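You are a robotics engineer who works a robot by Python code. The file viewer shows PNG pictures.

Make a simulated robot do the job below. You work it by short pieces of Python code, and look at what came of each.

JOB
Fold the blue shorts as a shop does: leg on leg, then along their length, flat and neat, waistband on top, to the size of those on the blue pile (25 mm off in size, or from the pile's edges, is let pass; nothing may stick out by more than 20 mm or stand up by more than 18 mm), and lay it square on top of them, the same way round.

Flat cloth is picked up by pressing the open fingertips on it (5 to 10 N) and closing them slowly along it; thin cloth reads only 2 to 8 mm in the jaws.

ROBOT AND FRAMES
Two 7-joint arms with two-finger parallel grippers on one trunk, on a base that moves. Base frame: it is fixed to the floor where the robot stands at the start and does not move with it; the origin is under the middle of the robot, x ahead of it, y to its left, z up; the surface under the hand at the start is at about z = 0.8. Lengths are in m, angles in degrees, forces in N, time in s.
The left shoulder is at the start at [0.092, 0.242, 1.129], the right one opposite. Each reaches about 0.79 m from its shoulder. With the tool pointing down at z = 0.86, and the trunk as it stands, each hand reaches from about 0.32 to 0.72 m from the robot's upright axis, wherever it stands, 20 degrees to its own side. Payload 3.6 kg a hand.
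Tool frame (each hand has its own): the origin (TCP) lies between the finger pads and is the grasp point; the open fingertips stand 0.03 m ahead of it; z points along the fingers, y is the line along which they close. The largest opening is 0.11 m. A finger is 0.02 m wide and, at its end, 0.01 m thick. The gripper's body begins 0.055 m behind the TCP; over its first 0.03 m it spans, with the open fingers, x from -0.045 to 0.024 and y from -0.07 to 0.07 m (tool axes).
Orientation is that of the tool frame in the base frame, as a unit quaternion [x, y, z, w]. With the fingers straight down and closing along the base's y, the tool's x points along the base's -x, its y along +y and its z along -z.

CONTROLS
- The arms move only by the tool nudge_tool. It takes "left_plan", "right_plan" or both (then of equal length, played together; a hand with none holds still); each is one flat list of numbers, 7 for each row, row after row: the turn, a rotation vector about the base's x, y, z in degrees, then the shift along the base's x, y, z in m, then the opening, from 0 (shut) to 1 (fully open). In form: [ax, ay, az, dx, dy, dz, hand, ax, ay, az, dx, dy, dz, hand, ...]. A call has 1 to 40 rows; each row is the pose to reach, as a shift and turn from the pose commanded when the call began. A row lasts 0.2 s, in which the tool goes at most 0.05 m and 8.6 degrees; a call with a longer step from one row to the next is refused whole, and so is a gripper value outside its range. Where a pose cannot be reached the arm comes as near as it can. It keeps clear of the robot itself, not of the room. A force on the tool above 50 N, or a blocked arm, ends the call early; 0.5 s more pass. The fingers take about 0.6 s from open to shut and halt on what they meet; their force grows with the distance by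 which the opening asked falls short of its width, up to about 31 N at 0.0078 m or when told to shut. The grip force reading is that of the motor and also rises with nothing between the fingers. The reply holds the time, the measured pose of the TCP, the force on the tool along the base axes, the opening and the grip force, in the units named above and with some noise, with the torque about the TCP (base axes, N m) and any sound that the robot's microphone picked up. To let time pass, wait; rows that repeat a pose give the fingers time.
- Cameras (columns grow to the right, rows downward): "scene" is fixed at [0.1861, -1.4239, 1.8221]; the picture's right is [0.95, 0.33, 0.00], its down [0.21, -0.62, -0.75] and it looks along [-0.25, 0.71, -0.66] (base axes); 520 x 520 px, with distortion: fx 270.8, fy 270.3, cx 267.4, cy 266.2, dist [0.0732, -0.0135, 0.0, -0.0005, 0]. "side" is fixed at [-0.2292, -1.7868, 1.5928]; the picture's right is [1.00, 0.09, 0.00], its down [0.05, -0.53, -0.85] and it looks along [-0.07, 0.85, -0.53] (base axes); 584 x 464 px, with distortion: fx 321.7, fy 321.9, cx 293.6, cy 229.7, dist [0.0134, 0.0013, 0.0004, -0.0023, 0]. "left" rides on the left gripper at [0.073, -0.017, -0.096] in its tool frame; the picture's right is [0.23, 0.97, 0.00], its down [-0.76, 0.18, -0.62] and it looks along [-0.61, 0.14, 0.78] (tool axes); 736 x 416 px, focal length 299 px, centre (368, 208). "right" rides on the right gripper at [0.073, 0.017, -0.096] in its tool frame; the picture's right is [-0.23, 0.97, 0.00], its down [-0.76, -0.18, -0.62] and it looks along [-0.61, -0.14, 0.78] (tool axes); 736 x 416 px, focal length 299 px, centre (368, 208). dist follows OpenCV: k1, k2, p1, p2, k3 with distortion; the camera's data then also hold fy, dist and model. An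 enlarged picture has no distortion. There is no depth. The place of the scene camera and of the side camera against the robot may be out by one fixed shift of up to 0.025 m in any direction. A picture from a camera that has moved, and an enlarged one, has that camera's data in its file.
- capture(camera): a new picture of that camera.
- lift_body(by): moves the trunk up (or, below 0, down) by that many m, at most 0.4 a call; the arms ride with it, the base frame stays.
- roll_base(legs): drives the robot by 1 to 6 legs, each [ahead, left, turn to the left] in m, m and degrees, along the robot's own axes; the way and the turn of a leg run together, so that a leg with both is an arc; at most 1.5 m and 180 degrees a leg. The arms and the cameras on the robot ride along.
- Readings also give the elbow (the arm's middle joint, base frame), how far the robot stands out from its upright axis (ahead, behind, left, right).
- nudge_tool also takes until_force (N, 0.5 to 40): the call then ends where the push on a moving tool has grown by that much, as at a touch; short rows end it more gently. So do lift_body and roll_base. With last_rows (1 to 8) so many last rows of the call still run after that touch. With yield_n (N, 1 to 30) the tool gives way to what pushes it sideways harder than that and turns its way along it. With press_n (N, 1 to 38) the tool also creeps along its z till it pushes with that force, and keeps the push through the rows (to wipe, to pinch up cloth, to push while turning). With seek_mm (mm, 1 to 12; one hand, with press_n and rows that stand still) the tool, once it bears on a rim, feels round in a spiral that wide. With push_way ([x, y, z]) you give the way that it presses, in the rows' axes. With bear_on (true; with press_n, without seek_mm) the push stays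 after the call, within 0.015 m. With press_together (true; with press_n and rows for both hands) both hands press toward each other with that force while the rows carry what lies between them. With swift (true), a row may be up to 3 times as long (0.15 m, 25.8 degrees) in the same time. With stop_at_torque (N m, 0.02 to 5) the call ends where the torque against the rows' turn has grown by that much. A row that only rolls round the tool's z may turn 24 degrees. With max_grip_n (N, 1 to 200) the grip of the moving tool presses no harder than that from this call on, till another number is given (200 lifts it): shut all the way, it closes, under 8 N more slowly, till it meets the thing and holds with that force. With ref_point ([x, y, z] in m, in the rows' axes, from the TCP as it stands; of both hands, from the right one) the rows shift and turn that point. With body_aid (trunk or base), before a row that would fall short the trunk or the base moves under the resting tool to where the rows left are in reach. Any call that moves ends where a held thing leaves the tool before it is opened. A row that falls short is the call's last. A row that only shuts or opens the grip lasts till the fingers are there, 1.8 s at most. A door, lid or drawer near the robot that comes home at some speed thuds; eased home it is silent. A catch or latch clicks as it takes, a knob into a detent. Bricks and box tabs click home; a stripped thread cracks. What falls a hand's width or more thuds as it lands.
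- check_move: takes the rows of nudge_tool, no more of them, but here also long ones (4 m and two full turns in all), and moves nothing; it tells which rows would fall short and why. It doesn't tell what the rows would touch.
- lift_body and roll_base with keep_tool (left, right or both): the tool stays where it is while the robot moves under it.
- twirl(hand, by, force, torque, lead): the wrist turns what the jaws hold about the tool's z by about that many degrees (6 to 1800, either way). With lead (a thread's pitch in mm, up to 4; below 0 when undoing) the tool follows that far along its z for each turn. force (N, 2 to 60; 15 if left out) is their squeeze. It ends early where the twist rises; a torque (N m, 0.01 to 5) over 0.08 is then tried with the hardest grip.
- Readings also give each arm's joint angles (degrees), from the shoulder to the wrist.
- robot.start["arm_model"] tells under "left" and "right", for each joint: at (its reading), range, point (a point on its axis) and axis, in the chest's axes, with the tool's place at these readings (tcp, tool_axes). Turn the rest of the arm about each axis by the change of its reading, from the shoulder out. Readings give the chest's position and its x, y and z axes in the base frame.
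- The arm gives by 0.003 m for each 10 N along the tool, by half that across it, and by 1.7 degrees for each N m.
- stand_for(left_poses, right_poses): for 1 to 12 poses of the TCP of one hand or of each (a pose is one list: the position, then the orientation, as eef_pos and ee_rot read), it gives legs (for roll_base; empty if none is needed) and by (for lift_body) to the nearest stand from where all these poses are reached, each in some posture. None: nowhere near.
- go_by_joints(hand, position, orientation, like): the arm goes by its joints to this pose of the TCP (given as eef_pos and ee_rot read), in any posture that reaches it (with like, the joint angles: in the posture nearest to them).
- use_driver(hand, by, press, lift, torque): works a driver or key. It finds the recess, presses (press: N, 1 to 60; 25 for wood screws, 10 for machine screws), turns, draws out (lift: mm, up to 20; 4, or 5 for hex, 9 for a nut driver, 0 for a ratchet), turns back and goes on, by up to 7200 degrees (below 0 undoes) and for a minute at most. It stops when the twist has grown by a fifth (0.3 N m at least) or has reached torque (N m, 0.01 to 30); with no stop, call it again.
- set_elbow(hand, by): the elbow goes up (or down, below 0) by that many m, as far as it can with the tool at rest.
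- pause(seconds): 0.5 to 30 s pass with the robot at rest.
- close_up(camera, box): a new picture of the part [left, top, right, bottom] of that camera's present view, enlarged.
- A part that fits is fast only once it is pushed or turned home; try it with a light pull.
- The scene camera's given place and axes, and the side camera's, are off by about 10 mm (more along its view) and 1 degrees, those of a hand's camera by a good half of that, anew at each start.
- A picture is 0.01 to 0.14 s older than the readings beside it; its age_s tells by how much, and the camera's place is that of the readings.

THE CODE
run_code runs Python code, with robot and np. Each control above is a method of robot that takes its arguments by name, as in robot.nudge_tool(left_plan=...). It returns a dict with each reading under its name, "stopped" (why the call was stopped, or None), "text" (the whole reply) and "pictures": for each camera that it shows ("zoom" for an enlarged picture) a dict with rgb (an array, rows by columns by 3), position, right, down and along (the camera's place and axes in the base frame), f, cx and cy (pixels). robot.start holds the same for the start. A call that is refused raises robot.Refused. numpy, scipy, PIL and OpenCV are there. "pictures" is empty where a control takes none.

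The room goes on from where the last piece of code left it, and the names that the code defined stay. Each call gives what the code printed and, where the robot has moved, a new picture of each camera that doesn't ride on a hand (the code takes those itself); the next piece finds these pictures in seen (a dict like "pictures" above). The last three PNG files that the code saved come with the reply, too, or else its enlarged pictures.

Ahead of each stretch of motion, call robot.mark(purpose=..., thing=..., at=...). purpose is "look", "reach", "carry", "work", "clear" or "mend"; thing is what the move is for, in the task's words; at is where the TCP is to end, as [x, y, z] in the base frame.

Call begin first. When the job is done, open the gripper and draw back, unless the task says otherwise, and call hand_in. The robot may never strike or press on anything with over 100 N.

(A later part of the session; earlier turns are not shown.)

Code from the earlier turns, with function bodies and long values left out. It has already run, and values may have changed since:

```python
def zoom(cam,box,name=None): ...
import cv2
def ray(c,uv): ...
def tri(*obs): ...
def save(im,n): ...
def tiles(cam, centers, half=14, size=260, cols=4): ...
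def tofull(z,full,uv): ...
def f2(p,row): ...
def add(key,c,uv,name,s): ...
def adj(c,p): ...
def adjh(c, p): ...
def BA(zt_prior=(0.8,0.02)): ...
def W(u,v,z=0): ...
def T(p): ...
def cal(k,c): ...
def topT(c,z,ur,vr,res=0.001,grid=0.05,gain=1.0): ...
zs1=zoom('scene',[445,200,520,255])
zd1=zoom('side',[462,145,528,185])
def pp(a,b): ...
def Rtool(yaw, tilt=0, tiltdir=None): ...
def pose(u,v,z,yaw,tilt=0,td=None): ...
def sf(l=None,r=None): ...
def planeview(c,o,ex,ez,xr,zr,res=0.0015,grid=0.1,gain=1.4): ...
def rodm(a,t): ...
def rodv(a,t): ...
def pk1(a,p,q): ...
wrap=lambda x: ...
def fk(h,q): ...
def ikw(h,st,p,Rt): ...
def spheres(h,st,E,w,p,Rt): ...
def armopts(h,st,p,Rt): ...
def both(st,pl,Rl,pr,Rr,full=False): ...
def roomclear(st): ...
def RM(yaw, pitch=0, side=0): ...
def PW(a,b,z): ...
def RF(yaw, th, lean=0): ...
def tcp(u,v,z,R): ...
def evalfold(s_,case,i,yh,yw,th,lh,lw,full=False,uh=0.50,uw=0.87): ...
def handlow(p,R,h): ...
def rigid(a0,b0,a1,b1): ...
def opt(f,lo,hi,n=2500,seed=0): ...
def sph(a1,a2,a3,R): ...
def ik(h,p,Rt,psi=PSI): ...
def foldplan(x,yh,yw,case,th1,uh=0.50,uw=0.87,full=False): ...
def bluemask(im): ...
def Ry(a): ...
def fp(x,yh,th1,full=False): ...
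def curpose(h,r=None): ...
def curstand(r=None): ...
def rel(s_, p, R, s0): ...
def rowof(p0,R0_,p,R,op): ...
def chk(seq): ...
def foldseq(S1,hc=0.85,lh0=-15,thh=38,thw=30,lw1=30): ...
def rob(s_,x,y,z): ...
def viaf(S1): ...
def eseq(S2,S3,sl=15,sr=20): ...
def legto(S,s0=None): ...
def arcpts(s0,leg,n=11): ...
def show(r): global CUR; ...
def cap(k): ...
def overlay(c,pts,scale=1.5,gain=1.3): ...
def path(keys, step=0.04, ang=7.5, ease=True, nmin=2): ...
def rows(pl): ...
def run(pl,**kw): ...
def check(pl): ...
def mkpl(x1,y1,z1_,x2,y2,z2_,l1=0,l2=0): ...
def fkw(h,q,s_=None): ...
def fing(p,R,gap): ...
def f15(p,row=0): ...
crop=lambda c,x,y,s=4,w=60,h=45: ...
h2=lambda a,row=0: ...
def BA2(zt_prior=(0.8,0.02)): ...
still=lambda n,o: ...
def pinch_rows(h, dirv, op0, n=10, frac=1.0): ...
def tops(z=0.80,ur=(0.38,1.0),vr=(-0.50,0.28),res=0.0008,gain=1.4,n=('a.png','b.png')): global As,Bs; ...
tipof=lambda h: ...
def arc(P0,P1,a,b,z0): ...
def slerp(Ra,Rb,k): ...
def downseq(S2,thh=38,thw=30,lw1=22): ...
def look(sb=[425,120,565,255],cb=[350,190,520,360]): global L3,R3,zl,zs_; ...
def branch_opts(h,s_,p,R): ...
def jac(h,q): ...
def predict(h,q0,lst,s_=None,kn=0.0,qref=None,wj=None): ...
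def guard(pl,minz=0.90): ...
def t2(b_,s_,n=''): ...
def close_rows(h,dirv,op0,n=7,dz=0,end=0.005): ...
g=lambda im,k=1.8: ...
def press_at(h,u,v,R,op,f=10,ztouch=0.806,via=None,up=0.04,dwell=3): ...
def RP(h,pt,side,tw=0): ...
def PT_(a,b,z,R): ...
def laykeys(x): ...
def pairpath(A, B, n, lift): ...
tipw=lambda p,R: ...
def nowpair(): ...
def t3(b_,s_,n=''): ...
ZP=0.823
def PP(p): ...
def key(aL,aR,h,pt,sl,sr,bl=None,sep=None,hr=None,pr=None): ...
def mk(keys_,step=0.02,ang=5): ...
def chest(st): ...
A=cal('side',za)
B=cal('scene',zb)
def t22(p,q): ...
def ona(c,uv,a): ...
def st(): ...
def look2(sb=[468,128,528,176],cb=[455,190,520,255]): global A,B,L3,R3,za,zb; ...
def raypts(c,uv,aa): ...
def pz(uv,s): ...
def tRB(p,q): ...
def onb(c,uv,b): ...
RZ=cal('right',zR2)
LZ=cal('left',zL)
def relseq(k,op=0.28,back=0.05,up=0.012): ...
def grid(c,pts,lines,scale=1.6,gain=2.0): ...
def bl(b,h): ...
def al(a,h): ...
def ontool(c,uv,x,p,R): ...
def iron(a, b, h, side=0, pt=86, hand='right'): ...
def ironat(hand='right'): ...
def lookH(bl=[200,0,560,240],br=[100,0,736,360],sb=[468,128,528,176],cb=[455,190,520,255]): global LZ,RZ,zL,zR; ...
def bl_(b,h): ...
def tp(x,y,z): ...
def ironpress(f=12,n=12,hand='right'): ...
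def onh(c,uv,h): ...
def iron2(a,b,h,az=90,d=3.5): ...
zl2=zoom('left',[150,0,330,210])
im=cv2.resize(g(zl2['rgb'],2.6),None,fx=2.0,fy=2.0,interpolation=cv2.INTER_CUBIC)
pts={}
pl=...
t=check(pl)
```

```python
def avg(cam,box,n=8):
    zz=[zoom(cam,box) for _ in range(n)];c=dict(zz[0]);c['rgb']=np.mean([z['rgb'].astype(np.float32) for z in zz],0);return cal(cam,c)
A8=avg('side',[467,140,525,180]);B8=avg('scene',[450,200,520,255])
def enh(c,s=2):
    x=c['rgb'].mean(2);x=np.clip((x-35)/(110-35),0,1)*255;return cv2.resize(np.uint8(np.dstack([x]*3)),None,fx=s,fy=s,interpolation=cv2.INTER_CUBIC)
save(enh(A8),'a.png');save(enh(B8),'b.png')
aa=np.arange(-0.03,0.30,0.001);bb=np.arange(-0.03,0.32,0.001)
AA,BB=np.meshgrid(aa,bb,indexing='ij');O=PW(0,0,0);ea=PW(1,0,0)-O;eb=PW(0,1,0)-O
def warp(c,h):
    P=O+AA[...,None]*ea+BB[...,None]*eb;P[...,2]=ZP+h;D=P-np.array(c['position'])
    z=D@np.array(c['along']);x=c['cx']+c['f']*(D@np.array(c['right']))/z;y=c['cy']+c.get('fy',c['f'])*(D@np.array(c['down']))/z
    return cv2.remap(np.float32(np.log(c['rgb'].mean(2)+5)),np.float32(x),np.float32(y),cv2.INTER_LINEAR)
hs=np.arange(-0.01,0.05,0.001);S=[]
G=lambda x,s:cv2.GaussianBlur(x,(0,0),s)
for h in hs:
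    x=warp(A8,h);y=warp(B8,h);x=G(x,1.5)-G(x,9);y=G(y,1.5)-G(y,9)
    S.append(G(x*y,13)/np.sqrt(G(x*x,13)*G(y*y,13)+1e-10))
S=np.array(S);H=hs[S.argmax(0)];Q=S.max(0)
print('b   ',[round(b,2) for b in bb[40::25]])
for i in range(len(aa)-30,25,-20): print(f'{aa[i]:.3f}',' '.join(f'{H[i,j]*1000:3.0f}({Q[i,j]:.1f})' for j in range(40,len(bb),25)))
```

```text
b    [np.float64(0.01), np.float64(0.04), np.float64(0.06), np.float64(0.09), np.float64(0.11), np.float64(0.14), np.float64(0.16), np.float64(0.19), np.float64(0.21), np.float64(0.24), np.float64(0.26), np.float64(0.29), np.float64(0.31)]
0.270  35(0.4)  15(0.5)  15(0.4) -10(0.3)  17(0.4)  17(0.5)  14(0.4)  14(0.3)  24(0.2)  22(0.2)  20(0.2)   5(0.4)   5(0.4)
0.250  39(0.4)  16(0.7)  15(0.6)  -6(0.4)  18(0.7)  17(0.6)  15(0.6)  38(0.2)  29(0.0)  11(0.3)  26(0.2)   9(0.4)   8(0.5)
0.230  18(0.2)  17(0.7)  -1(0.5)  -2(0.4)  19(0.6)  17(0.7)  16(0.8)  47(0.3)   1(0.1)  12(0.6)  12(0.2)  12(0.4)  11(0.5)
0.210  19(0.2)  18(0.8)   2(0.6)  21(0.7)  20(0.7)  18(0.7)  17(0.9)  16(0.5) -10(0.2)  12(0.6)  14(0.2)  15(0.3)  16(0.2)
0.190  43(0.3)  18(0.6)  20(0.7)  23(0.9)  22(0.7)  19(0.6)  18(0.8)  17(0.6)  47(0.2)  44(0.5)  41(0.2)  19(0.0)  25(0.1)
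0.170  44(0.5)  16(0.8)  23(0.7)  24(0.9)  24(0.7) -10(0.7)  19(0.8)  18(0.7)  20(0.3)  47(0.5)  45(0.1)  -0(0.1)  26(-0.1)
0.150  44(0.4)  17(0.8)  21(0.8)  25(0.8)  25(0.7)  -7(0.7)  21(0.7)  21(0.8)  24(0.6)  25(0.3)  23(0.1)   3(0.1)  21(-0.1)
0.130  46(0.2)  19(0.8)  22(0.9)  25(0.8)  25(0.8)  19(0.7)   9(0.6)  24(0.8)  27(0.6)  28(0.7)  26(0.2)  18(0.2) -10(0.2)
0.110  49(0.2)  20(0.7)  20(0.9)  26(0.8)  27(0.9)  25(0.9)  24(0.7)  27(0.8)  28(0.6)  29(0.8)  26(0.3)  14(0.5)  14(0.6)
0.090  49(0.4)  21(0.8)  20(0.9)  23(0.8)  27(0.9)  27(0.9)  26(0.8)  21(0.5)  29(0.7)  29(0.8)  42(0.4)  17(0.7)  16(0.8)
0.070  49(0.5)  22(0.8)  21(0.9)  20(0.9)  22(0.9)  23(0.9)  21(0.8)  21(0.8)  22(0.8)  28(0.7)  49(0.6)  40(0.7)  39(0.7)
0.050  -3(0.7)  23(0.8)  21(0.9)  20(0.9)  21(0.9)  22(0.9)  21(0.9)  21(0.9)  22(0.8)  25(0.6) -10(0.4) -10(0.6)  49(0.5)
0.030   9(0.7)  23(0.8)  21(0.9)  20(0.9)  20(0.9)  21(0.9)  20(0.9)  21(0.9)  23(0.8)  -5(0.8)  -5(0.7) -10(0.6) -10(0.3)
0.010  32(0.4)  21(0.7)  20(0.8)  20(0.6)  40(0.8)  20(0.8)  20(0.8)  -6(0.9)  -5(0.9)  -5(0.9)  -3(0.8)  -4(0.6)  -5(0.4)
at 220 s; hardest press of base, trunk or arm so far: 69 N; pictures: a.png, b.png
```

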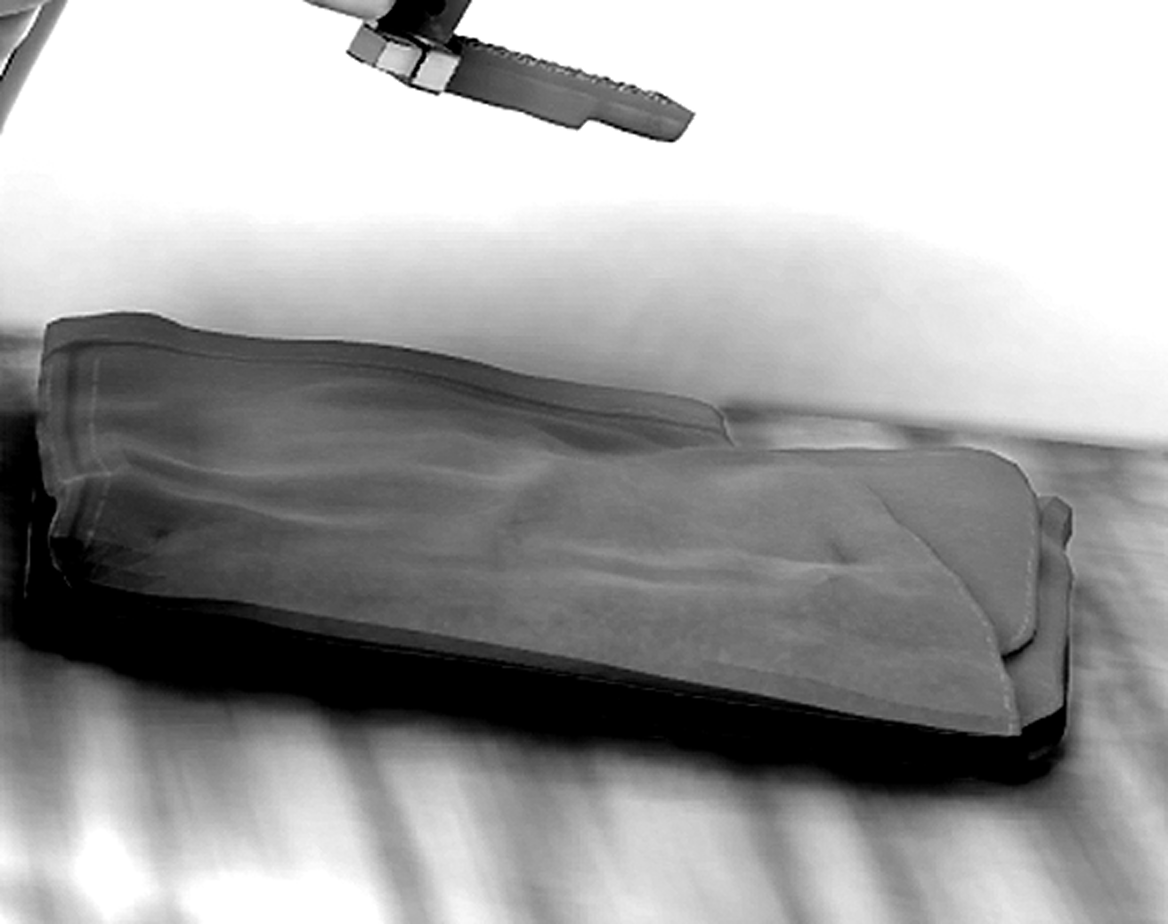

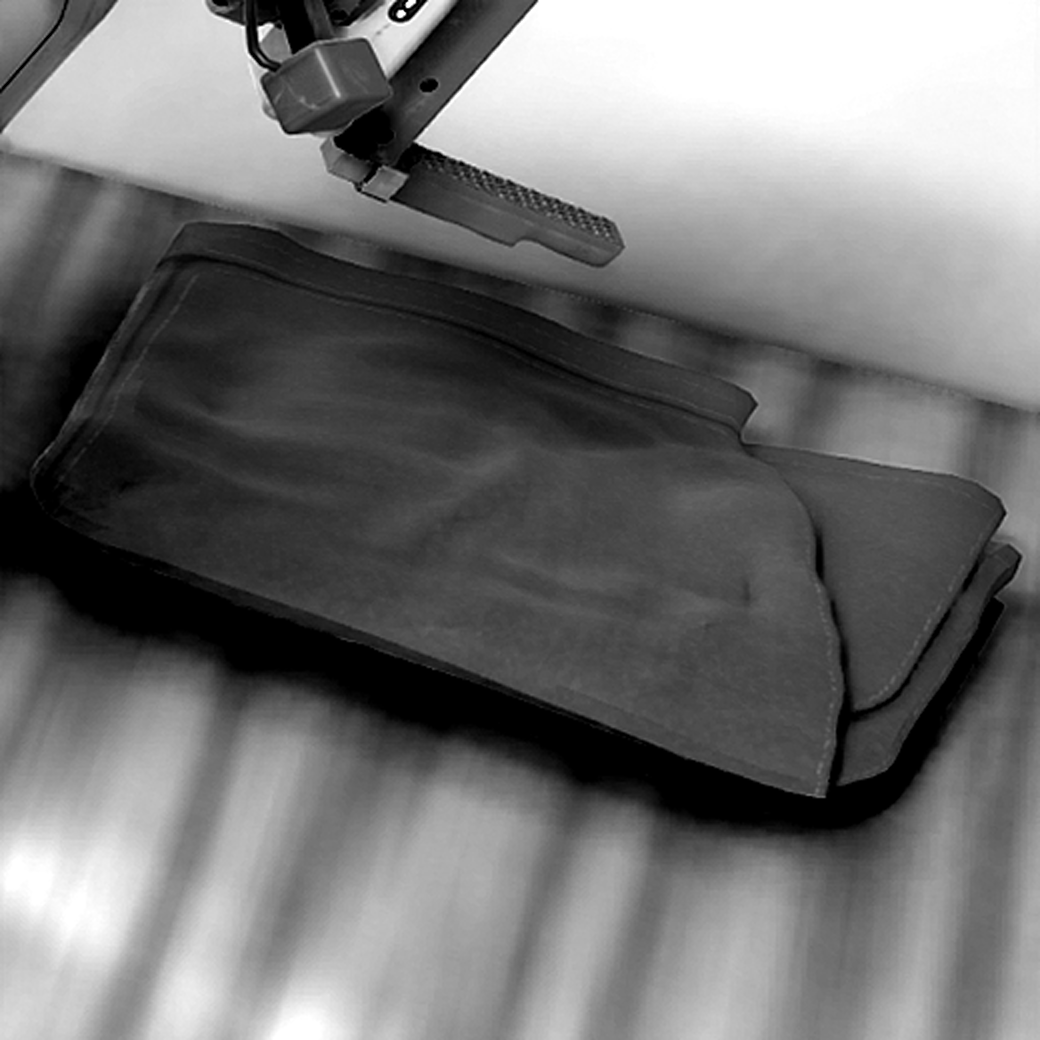

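```python
def hmap(Ac,Bc,lo,hi,win=7,pen=0.012):
    hs=np.arange(lo,hi,0.001);S=[]
    def bm(c):
        x=np.float32(c['rgb']);return np.float32((x[...,2]>x[...,0]*1.12)&(x.mean(2)>38))
    mA,mB=dict(Ac),dict(Bc);mA['rgb']=np.dstack([cv2.erode(bm(Ac),np.ones((3,3)))*100]*3);mB['rgb']=np.dstack([cv2.erode(bm(Bc),np.ones((3,3)))*100]*3)
    for h in hs:
        m=np.float32((warp(mA,h)>4.5)&(warp(mB,h)>4.5));x=warp(Ac,h);y=warp(Bc,h)
        n=lambda v,s:G(v*m,s)/(G(m,s)+1e-4)
        x=(n(x,1.3)-n(x,6))*m;y=(n(y,1.3)-n(y,6))*m
        S.append(G(x*y,win)/np.sqrt(G(x*x,win)*G(y*y,win)+1e-11)*np.clip(G(m,win)*2,0,1))
    S=np.array(S)[:,::3,::3];C=1-S;tot=np.zeros_like(C);D=np.abs(np.arange(len(hs))[:,None]-np.arange(len(hs)))**1.5*pen*4
    for ax in(1,2):
        for rev in(0,1):
            X=np.moveaxis(C,ax,0);X=X[::-1] if rev else X;L=np.zeros_like(X);L[0]=X[0]
            for i in range(1,len(X)):
                m_=(L[i-1][None]+D[:,:,None]).min(1);L[i]=X[i]+m_-m_.min(0)
            tot+=np.moveaxis(L[::-1] if rev else L,0,ax)
    k=tot.argmin(0);return hs[k],np.take_along_axis(S,k[None],0)[0]
def pr(H,Q):
    print('b    ',' '.join(f'{b*100:4.0f}' for b in bb[::3][10:112:6]))
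    for i in range(100,7,-5): print(f'{aa[::3][i]:.3f}',' '.join(f'{H[i,j]*1000:4.0f}' if Q[i,j]>0.35 else '   .' for j in range(10,112,6)))
H1,Q1=hmap(A8,B8,-0.005,0.042);pr(H1,Q1)
H0,Q0=hmap(cal('side',zd1),cal('scene',zs1),-0.02,0.02);pr(H0,Q0)
```

```text
b        0    2    4    5    7    9   11   13   14   16   18   20   22   23   25   27   29
0.270    5    5    6    .    .   11   -3    .    .    5    6    .    .    .    .   -5    .
0.255   15   18   17   16    .    .    2   11    .   14   14    .    .    .   -1   -2   -3
0.240   17   19   18   18   20   21    .    7    .   16   16   15    .    .    1    4    2
0.225   14   18   18   18   20   21   21   19   17   16   17   16    .    .    .   13    7
0.210   16   18   18   18   20   22   22   20   18   17   17   16    .   13   18   19   12
0.195   16   16   18   19   22   23   23   21   19   17   17   18    .   14   16   20   17
0.180   15   16   15   17   23   24   23   22   21   18   17   21   23    .   28   25   17
0.165   15   16   18   18   24   25   25   24   22   20   19   22   26    .   21   28   17
0.150   15   16   18   21   23   25   26   25   24   21   22   23   26   26   24   22   18
0.135   15   17   17   20   23   25   25   18   13   24   24   25   28   28   22   22   22
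0.120   16   19   20   20   23   25   26   23   17    .   27   27   30   29   24   20   13
0.105   18   20   19   19   21   27   27   26   26   26   30   32   30   29   27   20   13
0.090   22   22   20   20   22   26   27   27   27   27   25   37   26   29   28   20    8
0.075   26   24   20   20   21   22   23   25   26   26   22   22   23   28   27   18    9
0.060   24   25   22   22   20   20   22   23   22   21   21   21   22   27   26   17   10
0.045   24   24   23   22   20   20   21   21   21   21   22   22   22   23   19   17    9
0.030   27   24   19   20   20   20   20   20   20   20   20   23   24   24   21   14    .
0.015   25   26   20   20   19   19   19   19   20   20   20   18   19   16   13    6    .
0.000   31   32   18   16    8    7    7    6    5    4   10   15   13   12   10    9    .
b        0    2    4    5    7    9   11   13   14   16   18   20   22   23   25   27   29
0.270    .    .    .    .    .  -19  -18    .    .   -1   -1    .    .    .    .    .    .
0.255    0    2    1    1    1    1    1    1    1    2    3    .    .    .    .    .    .
0.240    3    3    3    3    3    3    2    2    2    2    3    .    .    .    .    .    .
0.225    3    4    3    3    3    3    3    3    2    3    3    .    .    .    .    .    .
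0.210    3    4    4    3    3    3    3    3    3    3    3    .    .    .    .    .    .
0.195    3    3    5    5    5    5    5    5    5    5    4    4    .    .   -1    .   -9
0.180    3    3    6    8    6    6    6    7    6    .    4    4    4    4    3   -5   -5
0.165    5    4    3    3    7    7    4    6    6    3    5    5    4    4    3   -5   -5
0.150    4    4    4    6    6    5    6    6    6    6    5    5    3    2    0   -4   -5
0.135    2    5    6    4    4    4    9    8    9    7    6    5    3    2    0   -4   -5
0.120    2    6    7    6    5    5    .    5    6   11    5    3    .    2    1   -4   -5
0.105    2    4    4    6    6    6    5    5    2    6    6    5    3    2    1   -4   -7
0.090    5    4    6    6    6    5    6    4    4    4    5    .    3    3    1   -4   -7
0.075    1    6    7    7    8    5    5    6    6    4    5    4    5    5    1   -3   -7
0.060    1    7    7    6    9    5    5    6    6    5    3    6    .    .    1   -2   -6
0.045    1    1    9    6    6    6    6    6    6    6    6    6    .    6    1   -1   -5
0.030    3    4    9    8    8    6    6    6    6    5    7    8    7    8    1    1   -5
0.015    3    5    7    6    6    6    6    7    6    6    5    5    5    2    2    2    .
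0.000    7    5    6    6    7    7    4    3    4    2    2    1    1    1    0   -1    .
at 220 s; hardest press of base, trunk or arm so far: 69 N; pictures: none, as the robot has not moved
```

```python
s0=curstand()
for a,b in((0.17,0.262),(0.18,0.262)):
    print(a,b,[(az,round(ikw('right',s0,*iron2(a,b,-0.008,az,4))[4],3)) for az in(0,10,20,30,40)])
ks=[(*iron2(0.07,0.18,0.12,45,8),1.0),(*iron2(0.172,0.262,0.056,15,4),1.0)]
pl=path({'right':ks},step=0.035);t=check(pl);guard(pl)
t2_=check(path({'right':ks+[(*iron2(0.172,0.262,-0.01,15,4),1.0)]},step=0.035))
if 'every' in t and 'every' in t2_:
    robot.mark(purpose='reach',thing='blue shorts: outer hem, to press it flat',at=pl['right'][-1][0].tolist())
    r=run(pl);print(ironat());lookH(bl=[130,0,400,230],br=[250,0,736,275])
```

```text
0.17 0.262 [(0, np.float64(-0.015)), (10, np.float64(0.001)), (20, np.float64(0.012)), (30, np.float64(0.018)), (40, np.float64(0.017))]
0.18 0.262 [(0, np.float64(-0.021)), (10, np.float64(-0.005)), (20, np.float64(0.005)), (30, np.float64(0.01)), (40, np.float64(0.01))]
10 rows: every row is in reach
   right elbow lowest [0.537 0.252 0.903] end [0.733 0.264 1.018] q [ 42.  44. -20.  51.  -2.   6. -44.] margin 20.0 j 4 hand low 0.882 err 0.0
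13 rows: every row is in reach
t 222.9 stopped None stand [ 0.254  0.116 80.9    0.066]
  left tcp [0.3018 0.6278 1.0169] tip [0.3272 0.6433 1.0126] z [ 0.85  0.51 -0.14] y [0.02 0.24 0.97] F [0.8, -0.9, -1.1] gap 0.0413 grip 0.0 q [ 77  46 -95 118 -18 -29  26]
  right tcp [0.9297 0.6936 0.9484] tip [0.9398 0.7218 0.9463] z [ 0.33  0.94 -0.07] y [-0.03 -0.06 -1.  ] F [-0.2, -1.1, -1.8] gap 0.1095 grip 0.0 q [ 43  43 -21  50  -1   6 -45]
[0.1716 0.263  0.0564]
at 223 s; hardest press of base, trunk or arm so far: 69 N; pictures: scene, side, b.png, c.png, a.png
```

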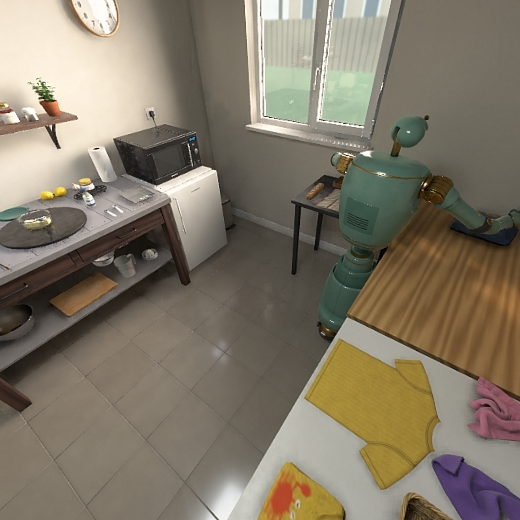

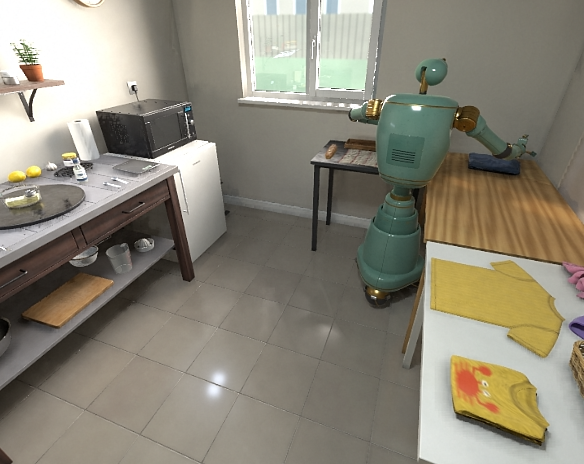

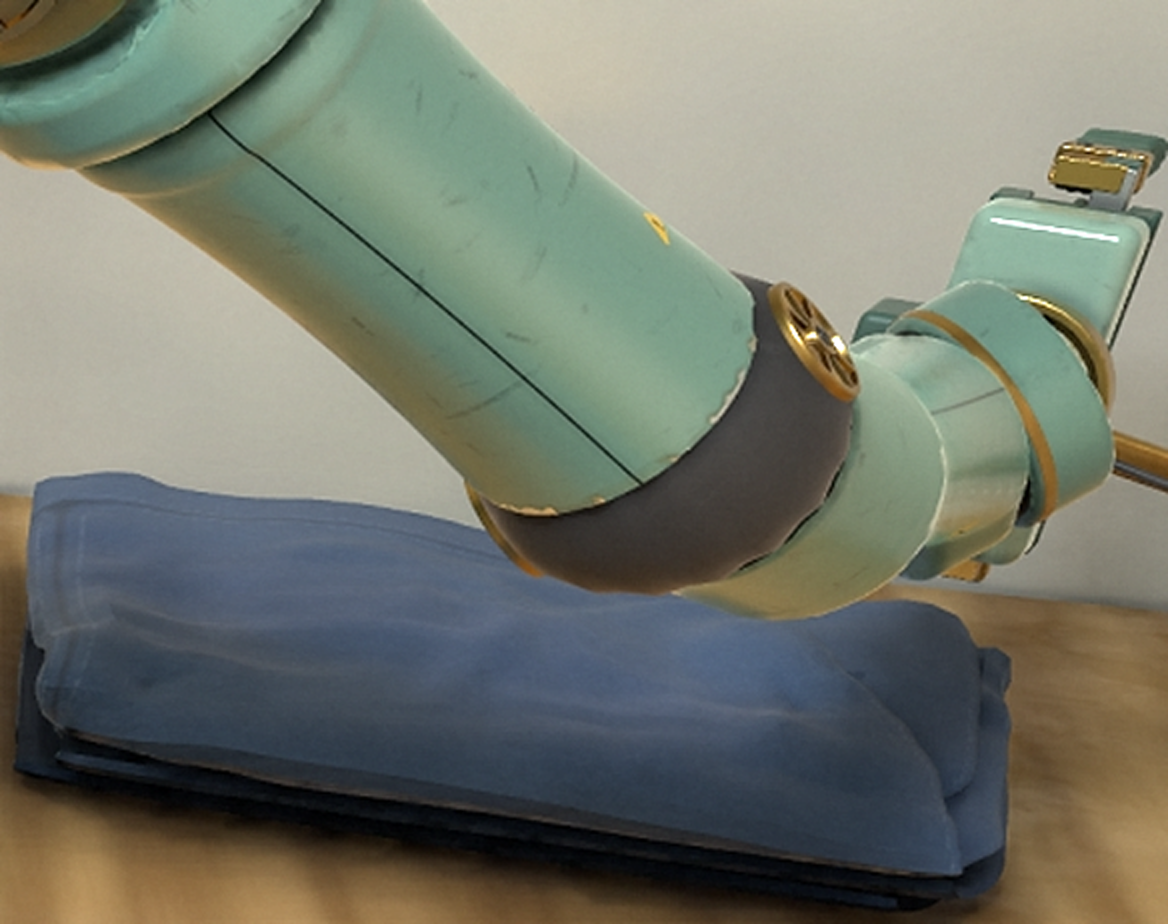

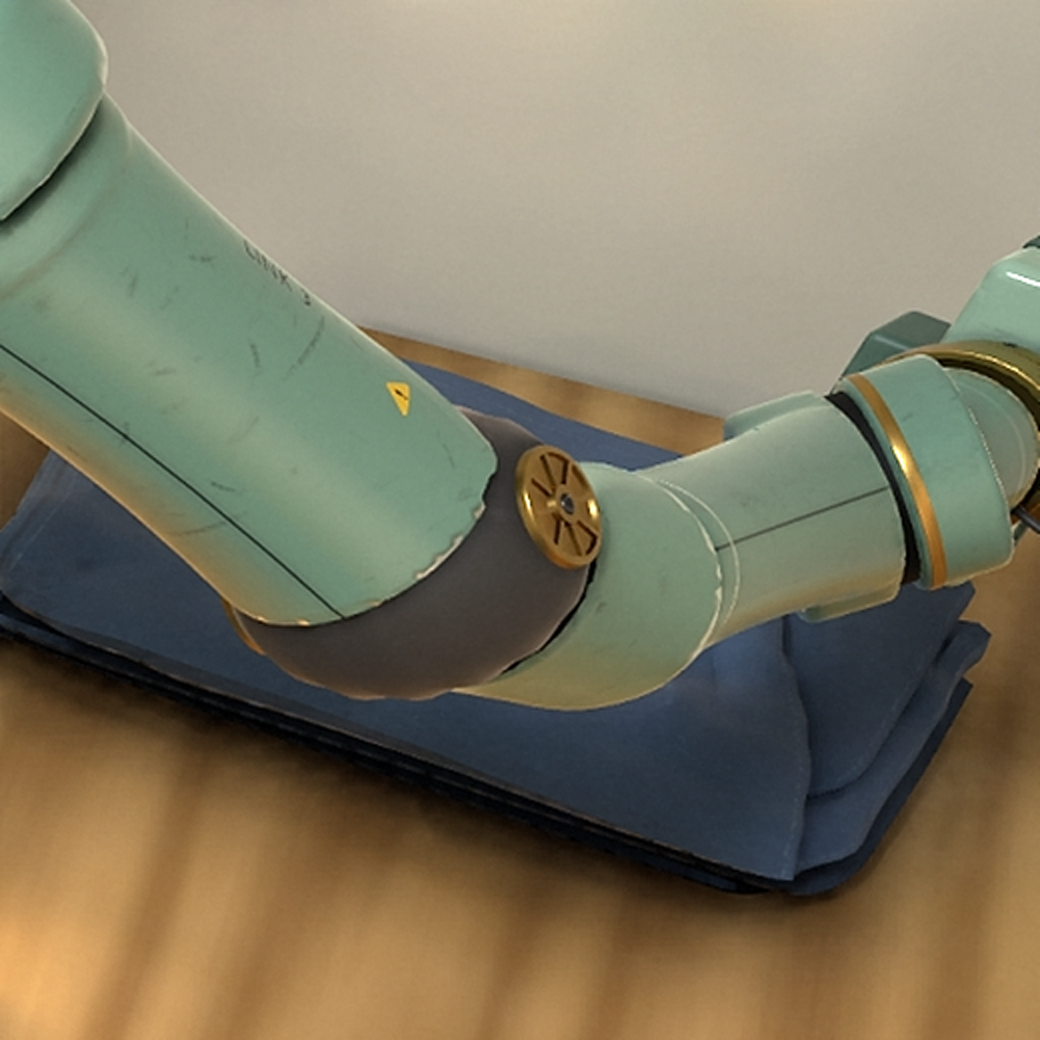

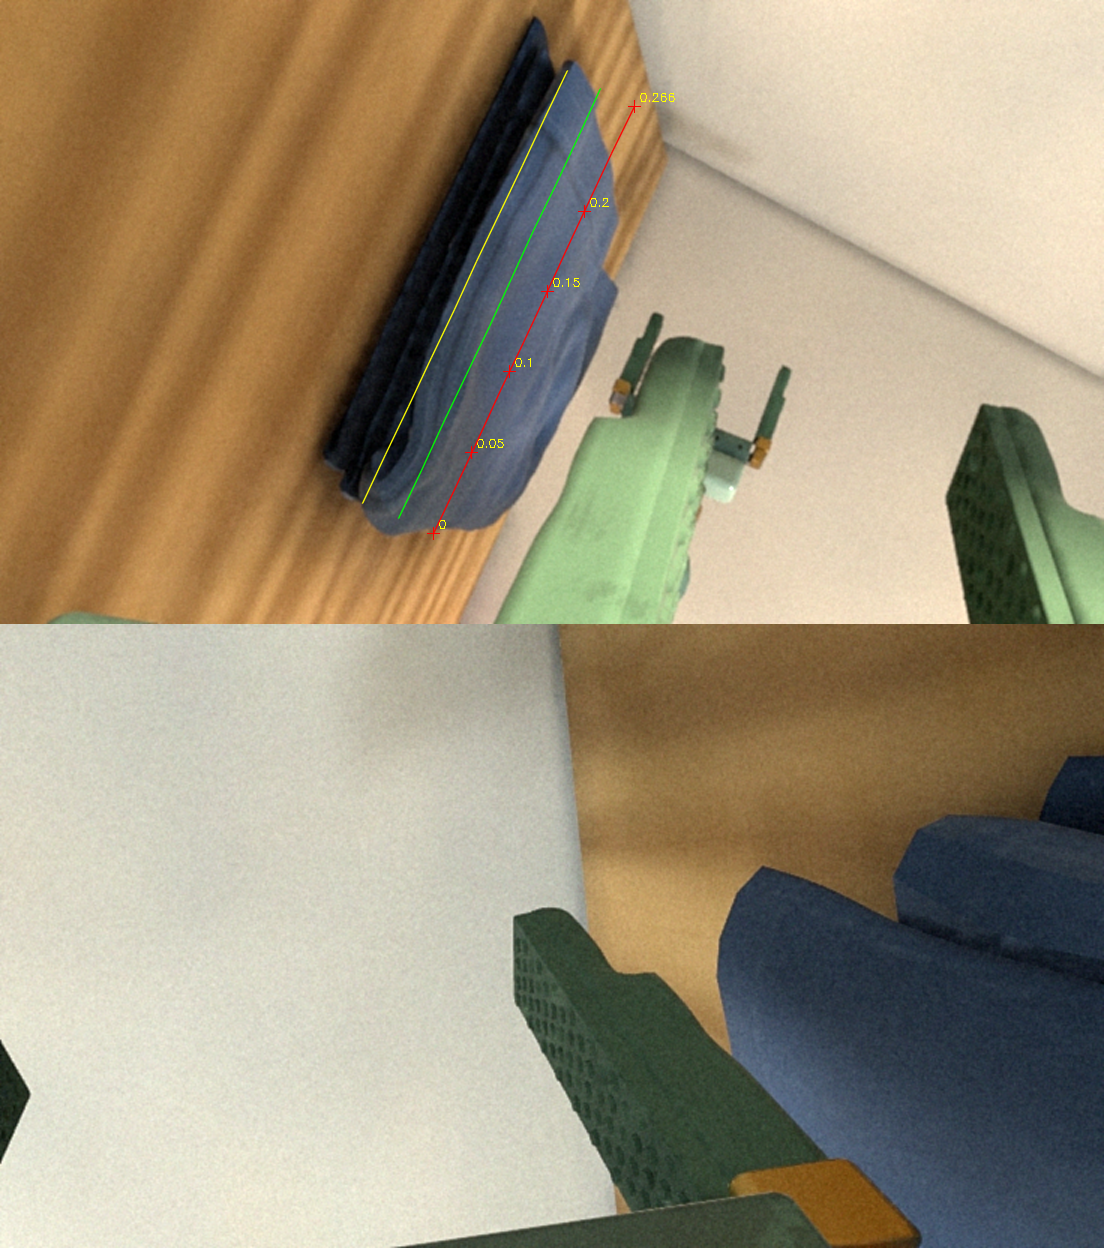

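```python
for n,uv in dict(up_corner=(763,243),up_top=(718,335),lo_corner=(948,192),lo_top=(895,255),pile=(1068,134),up_edge=(1100,357),lo_edge=(1100,208)).items():
    print(n,[onh(RZ,pz(uv,1.5),h).tolist() for h in(-0.006,0.004,0.012,0.02,0.026)])
```

```text
up_corner [[0.257, 0.269, -0.006], [0.242, 0.273, 0.004], [0.23, 0.276, 0.012], [0.218, 0.279, 0.02], [0.209, 0.281, 0.026]]
up_top [[0.276, 0.241, -0.006], [0.259, 0.247, 0.004], [0.246, 0.252, 0.012], [0.232, 0.257, 0.02], [0.222, 0.26, 0.026]]
lo_corner [[0.209, 0.282, -0.006], [0.198, 0.285, 0.004], [0.189, 0.287, 0.012], [0.18, 0.289, 0.02], [0.173, 0.29, 0.026]]
lo_top [[0.218, 0.27, -0.006], [0.206, 0.273, 0.004], [0.197, 0.276, 0.012], [0.188, 0.279, 0.02], [0.18, 0.282, 0.026]]
pile [[0.19, 0.291, -0.006], [0.181, 0.292, 0.004], [0.173, 0.294, 0.012], [0.166, 0.296, 0.02], [0.16, 0.297, 0.026]]
up_edge [[0.18, 0.258, -0.006], [0.171, 0.263, 0.004], [0.164, 0.266, 0.012], [0.157, 0.27, 0.02], [0.152, 0.273, 0.026]]
lo_edge [[0.184, 0.28, -0.006], [0.175, 0.283, 0.004], [0.168, 0.285, 0.012], [0.161, 0.287, 0.02], [0.155, 0.289, 0.026]]
at 223 s; hardest press of base, trunk or arm so far: 69 N; pictures: none, as the robot has not moved
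```

```python
for a,b,az in((0.183,0.265,16),(0.182,0.264,19),(0.179,0.263,20),(0.176,0.263,18)):
    t=check(path({'right':[(*iron2(a,b,0.028,az,4.5),1.0),(*iron2(a,b,-0.012,az,4.5),1.0)]},step=0.012))
    if 'every' in t: break
print(a,b,az)
if 'every' in t:
    pl=path({'right':[(*iron2(a,b,0.028,az,4.5),1.0)]},step=0.012)
    robot.mark(purpose='work',thing='blue shorts: press the outer hems flat',at=iron2(a,b,-0.003,az,4.5)[0].tolist())
    r=run(pl);r=ironpress(10,18);lookH(bl=[130,0,400,230],br=[250,0,736,275])
```

```text
7 rows: right hand would fall short: row 7 (row 7: the arm is stretched; short by 0.007 m and 0.0 degrees; the last pose is in reach with the trunk moved by -0.1 m; with body_aid the robot looks for a place from which the rows are in reach)
7 rows: every row is in reach
0.182 0.264 19
t 224.1 stopped None stand [ 0.254  0.116 80.9    0.066]
  left tcp [0.3017 0.6279 1.0169] tip [0.3271 0.6433 1.0126] z [ 0.85  0.51 -0.14] y [0.02 0.24 0.97] F [0.8, -0.7, -0.9] gap 0.0413 grip 0.0 q [ 77  46 -95 118 -18 -29  26]
  right tcp [0.9318 0.7052 0.9191] tip [0.9437 0.7326 0.9167] z [ 0.4   0.91 -0.08] y [-0.03 -0.07 -1.  ] F [-0.1, -1.4, -1.5] gap 0.1095 grip 0.0 q [ 46  36 -14  40  -5   9 -53]
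t 227.9 stopped None stand [ 0.254  0.116 80.9    0.066]
  left tcp [0.3004 0.627  1.017 ] tip [0.3258 0.6424 1.0127] z [ 0.85  0.51 -0.14] y [0.02 0.24 0.97] F [0.7, -0.7, -1.0] gap 0.0413 grip 0.1 q [ 77  46 -95 118 -18 -29  26]
  right tcp [0.9321 0.706  0.8922] tip [0.9439 0.7334 0.8896] z [ 0.39  0.92 -0.09] y [-0.03 -0.08 -1.  ] F [-0.3, -1.6, 9.9] gap 0.1081 grip 0.0 q [ 52  32 -14  24  -9  20 -58]
iron [0.1832 0.2633 0.0005]
at 228 s; hardest press of base, trunk or arm so far: 69 N; pictures: scene, side, b.png, c.png, a.png
```

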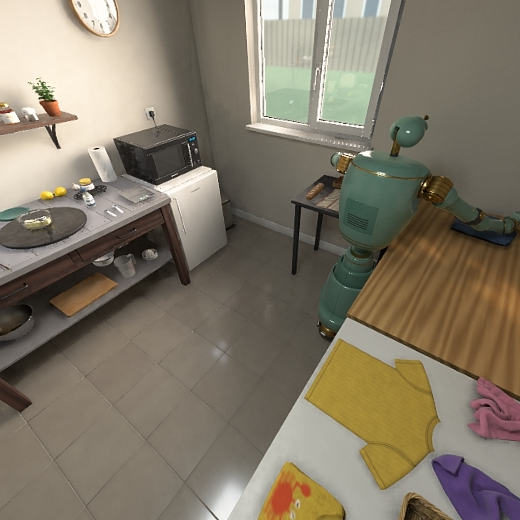

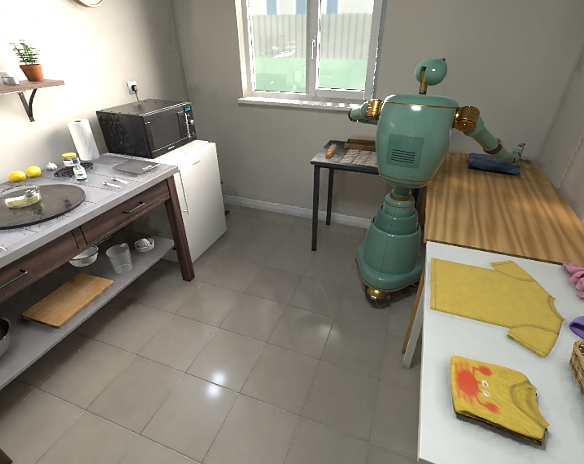

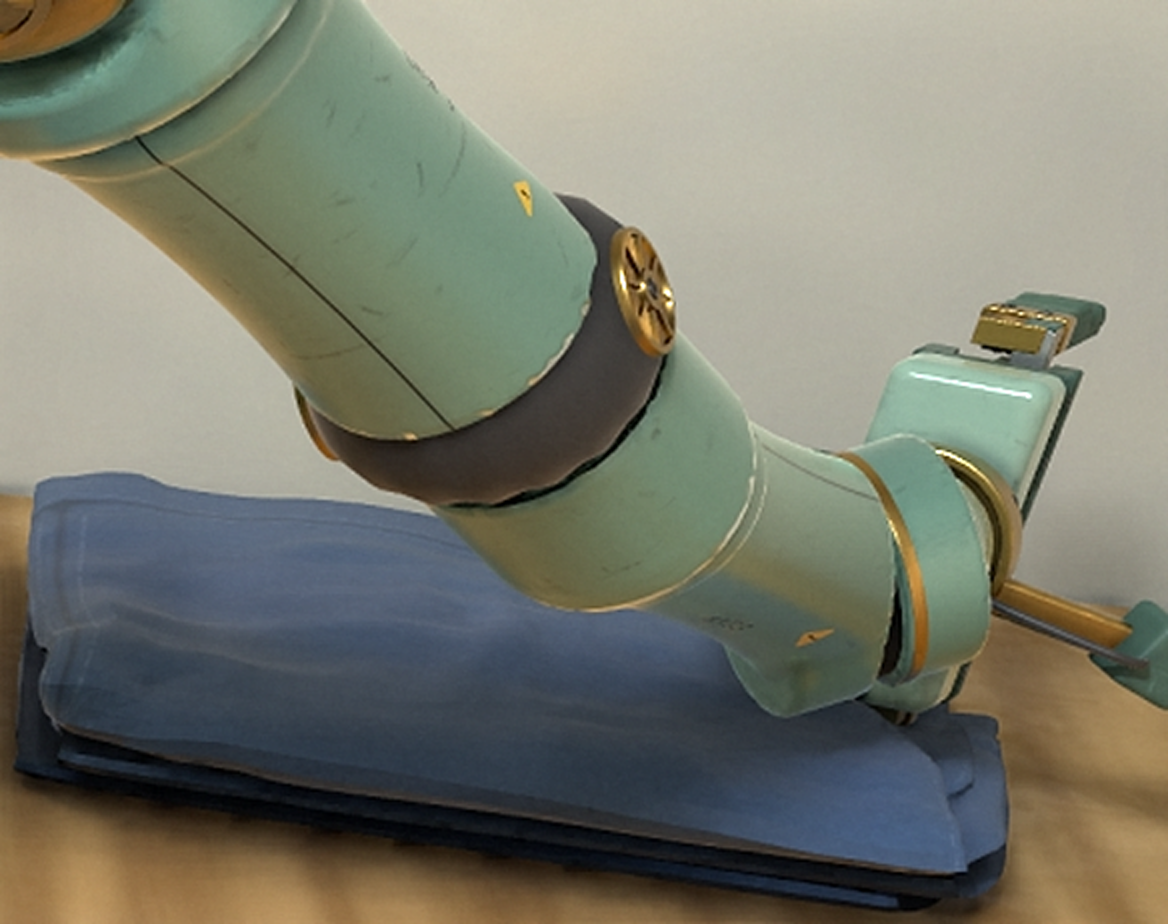

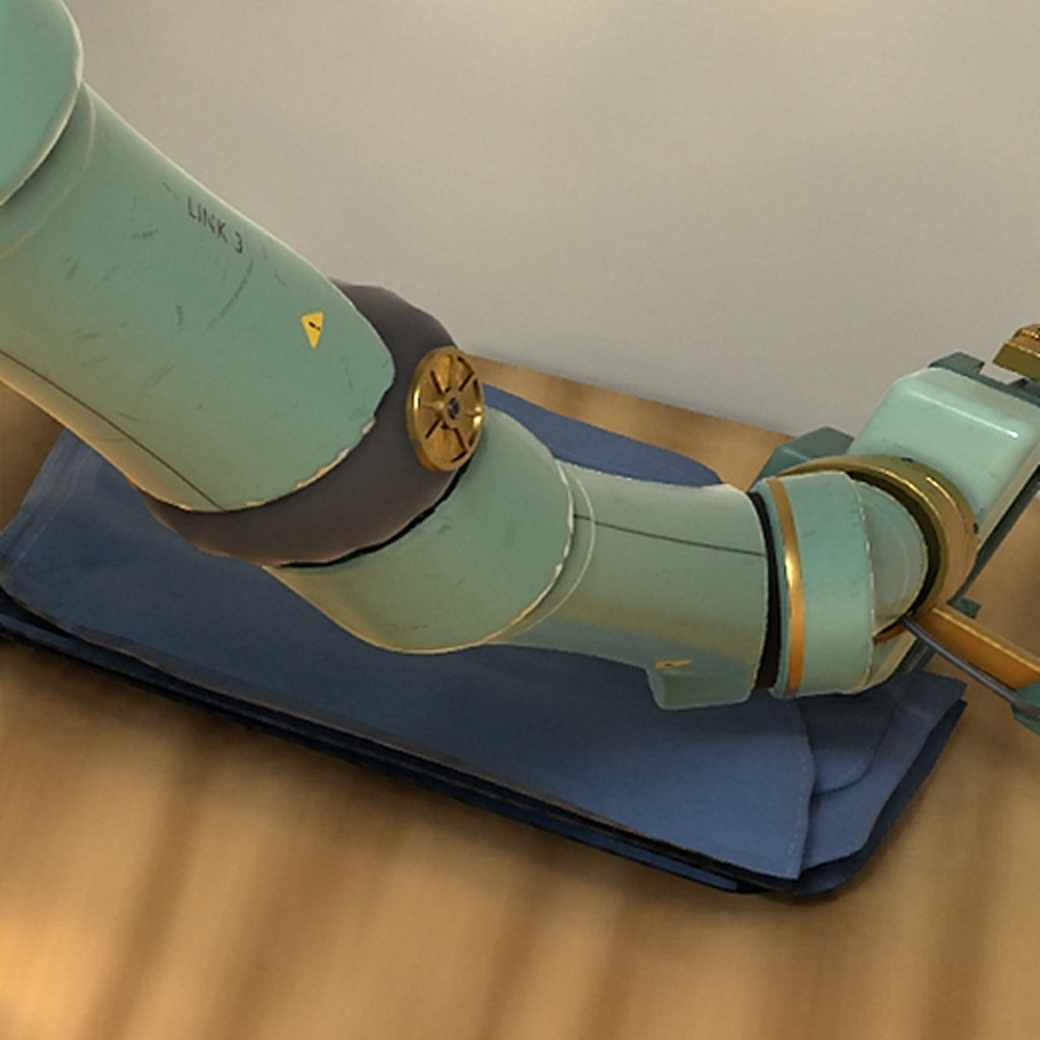

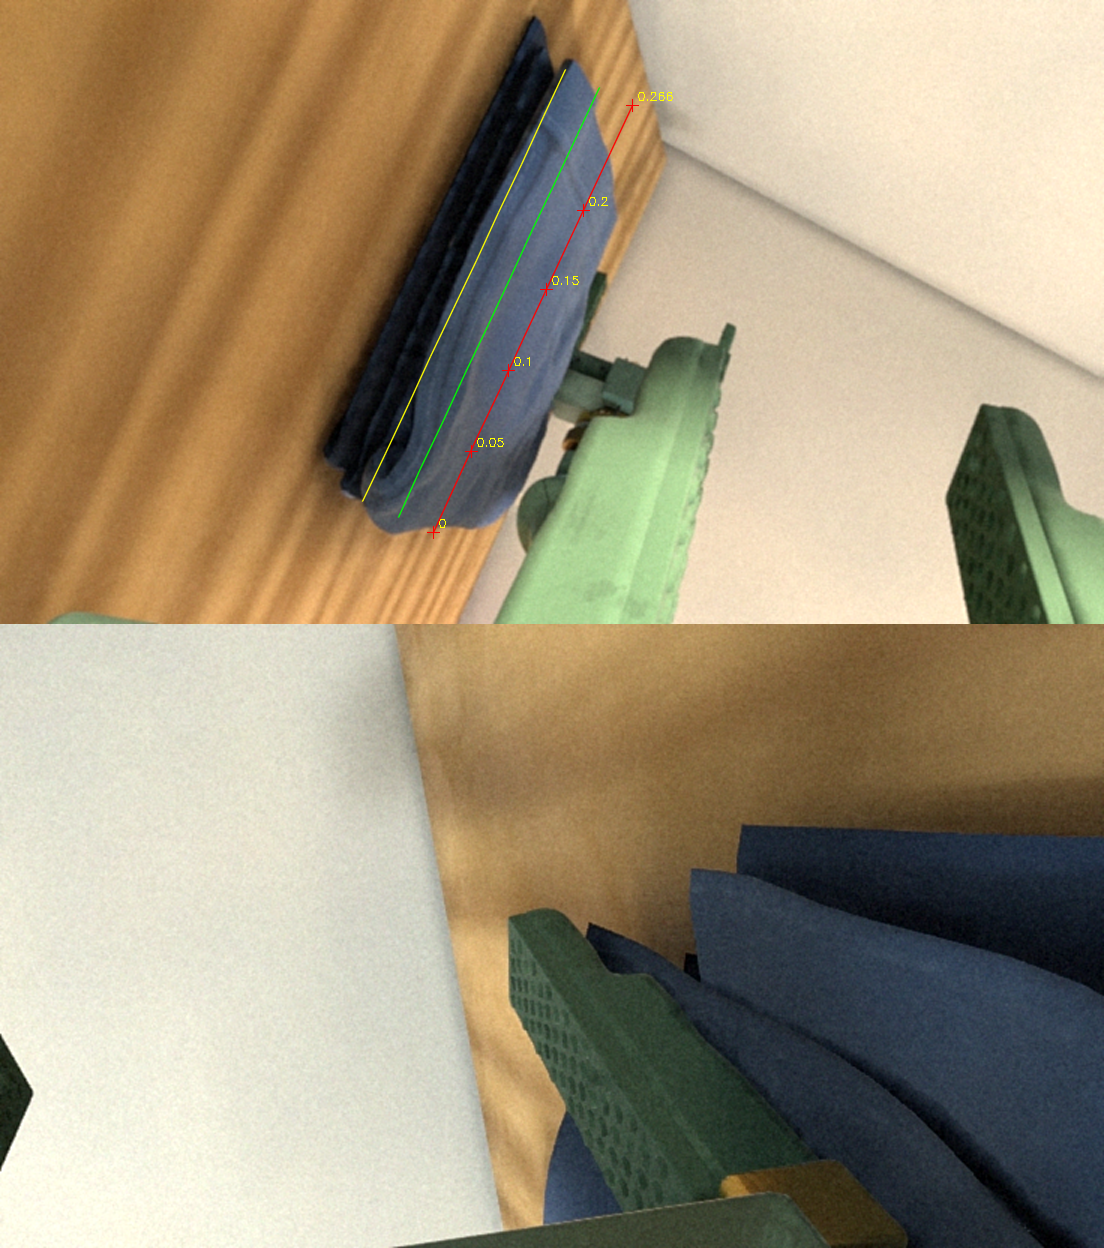

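```python
ks=[(*iron2(0.181,0.263,0.045,19,4.5),1.0),(*iron2(0.145,0.235,0.075,50,4),1.0),(*iron2(0.103,0.2,0.062,82,3.5),1.0)]
pl=path({'right':ks},step=0.03,ang=7);t=check(pl);guard(pl)
t2_=check(path({'right':ks+[(*iron2(0.103,0.2,-0.003,82,3.5),1.0)]},step=0.03,ang=7))
if 'every' in t and 'every' in t2_:
    robot.mark(purpose='reach',thing='blue shorts: ridge across the middle, to press it flat',at=pl['right'][-1][0].tolist())
    r=run(pl);print(ironat());lookH(bl=[130,0,400,230],br=[250,0,736,275])
```

```text
13 rows: every row is in reach
   right elbow lowest [0.615 0.305 0.95 ] end [0.514 0.369 0.975] q [ 49.  -8.  39.  63. -97. -56.   8.] margin 15.0 j 2 hand low 0.846 err 0.0
16 rows: every row is in reach
t 230.9 stopped None stand [ 0.254  0.116 80.9    0.066]
  left tcp [0.3015 0.6279 1.0169] tip [0.3269 0.6434 1.0126] z [ 0.85  0.51 -0.14] y [0.02 0.24 0.97] F [0.8, -0.6, -0.9] gap 0.0413 grip 0.0 q [ 77  46 -95 118 -18 -29  26]
  right tcp [0.8711 0.6138 0.9499] tip [0.901  0.6155 0.9481] z [ 1.    0.06 -0.06] y [-0.06 -0.   -1.  ] F [-1.5, -2.4, -1.0] gap 0.1095 grip 0.0 q [  50  -10   43   62 -104  -54   10]
[0.1016 0.1991 0.0578]
at 231 s; hardest press of base, trunk or arm so far: 69 N; pictures: scene, side, b.png, c.png, a.png
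```

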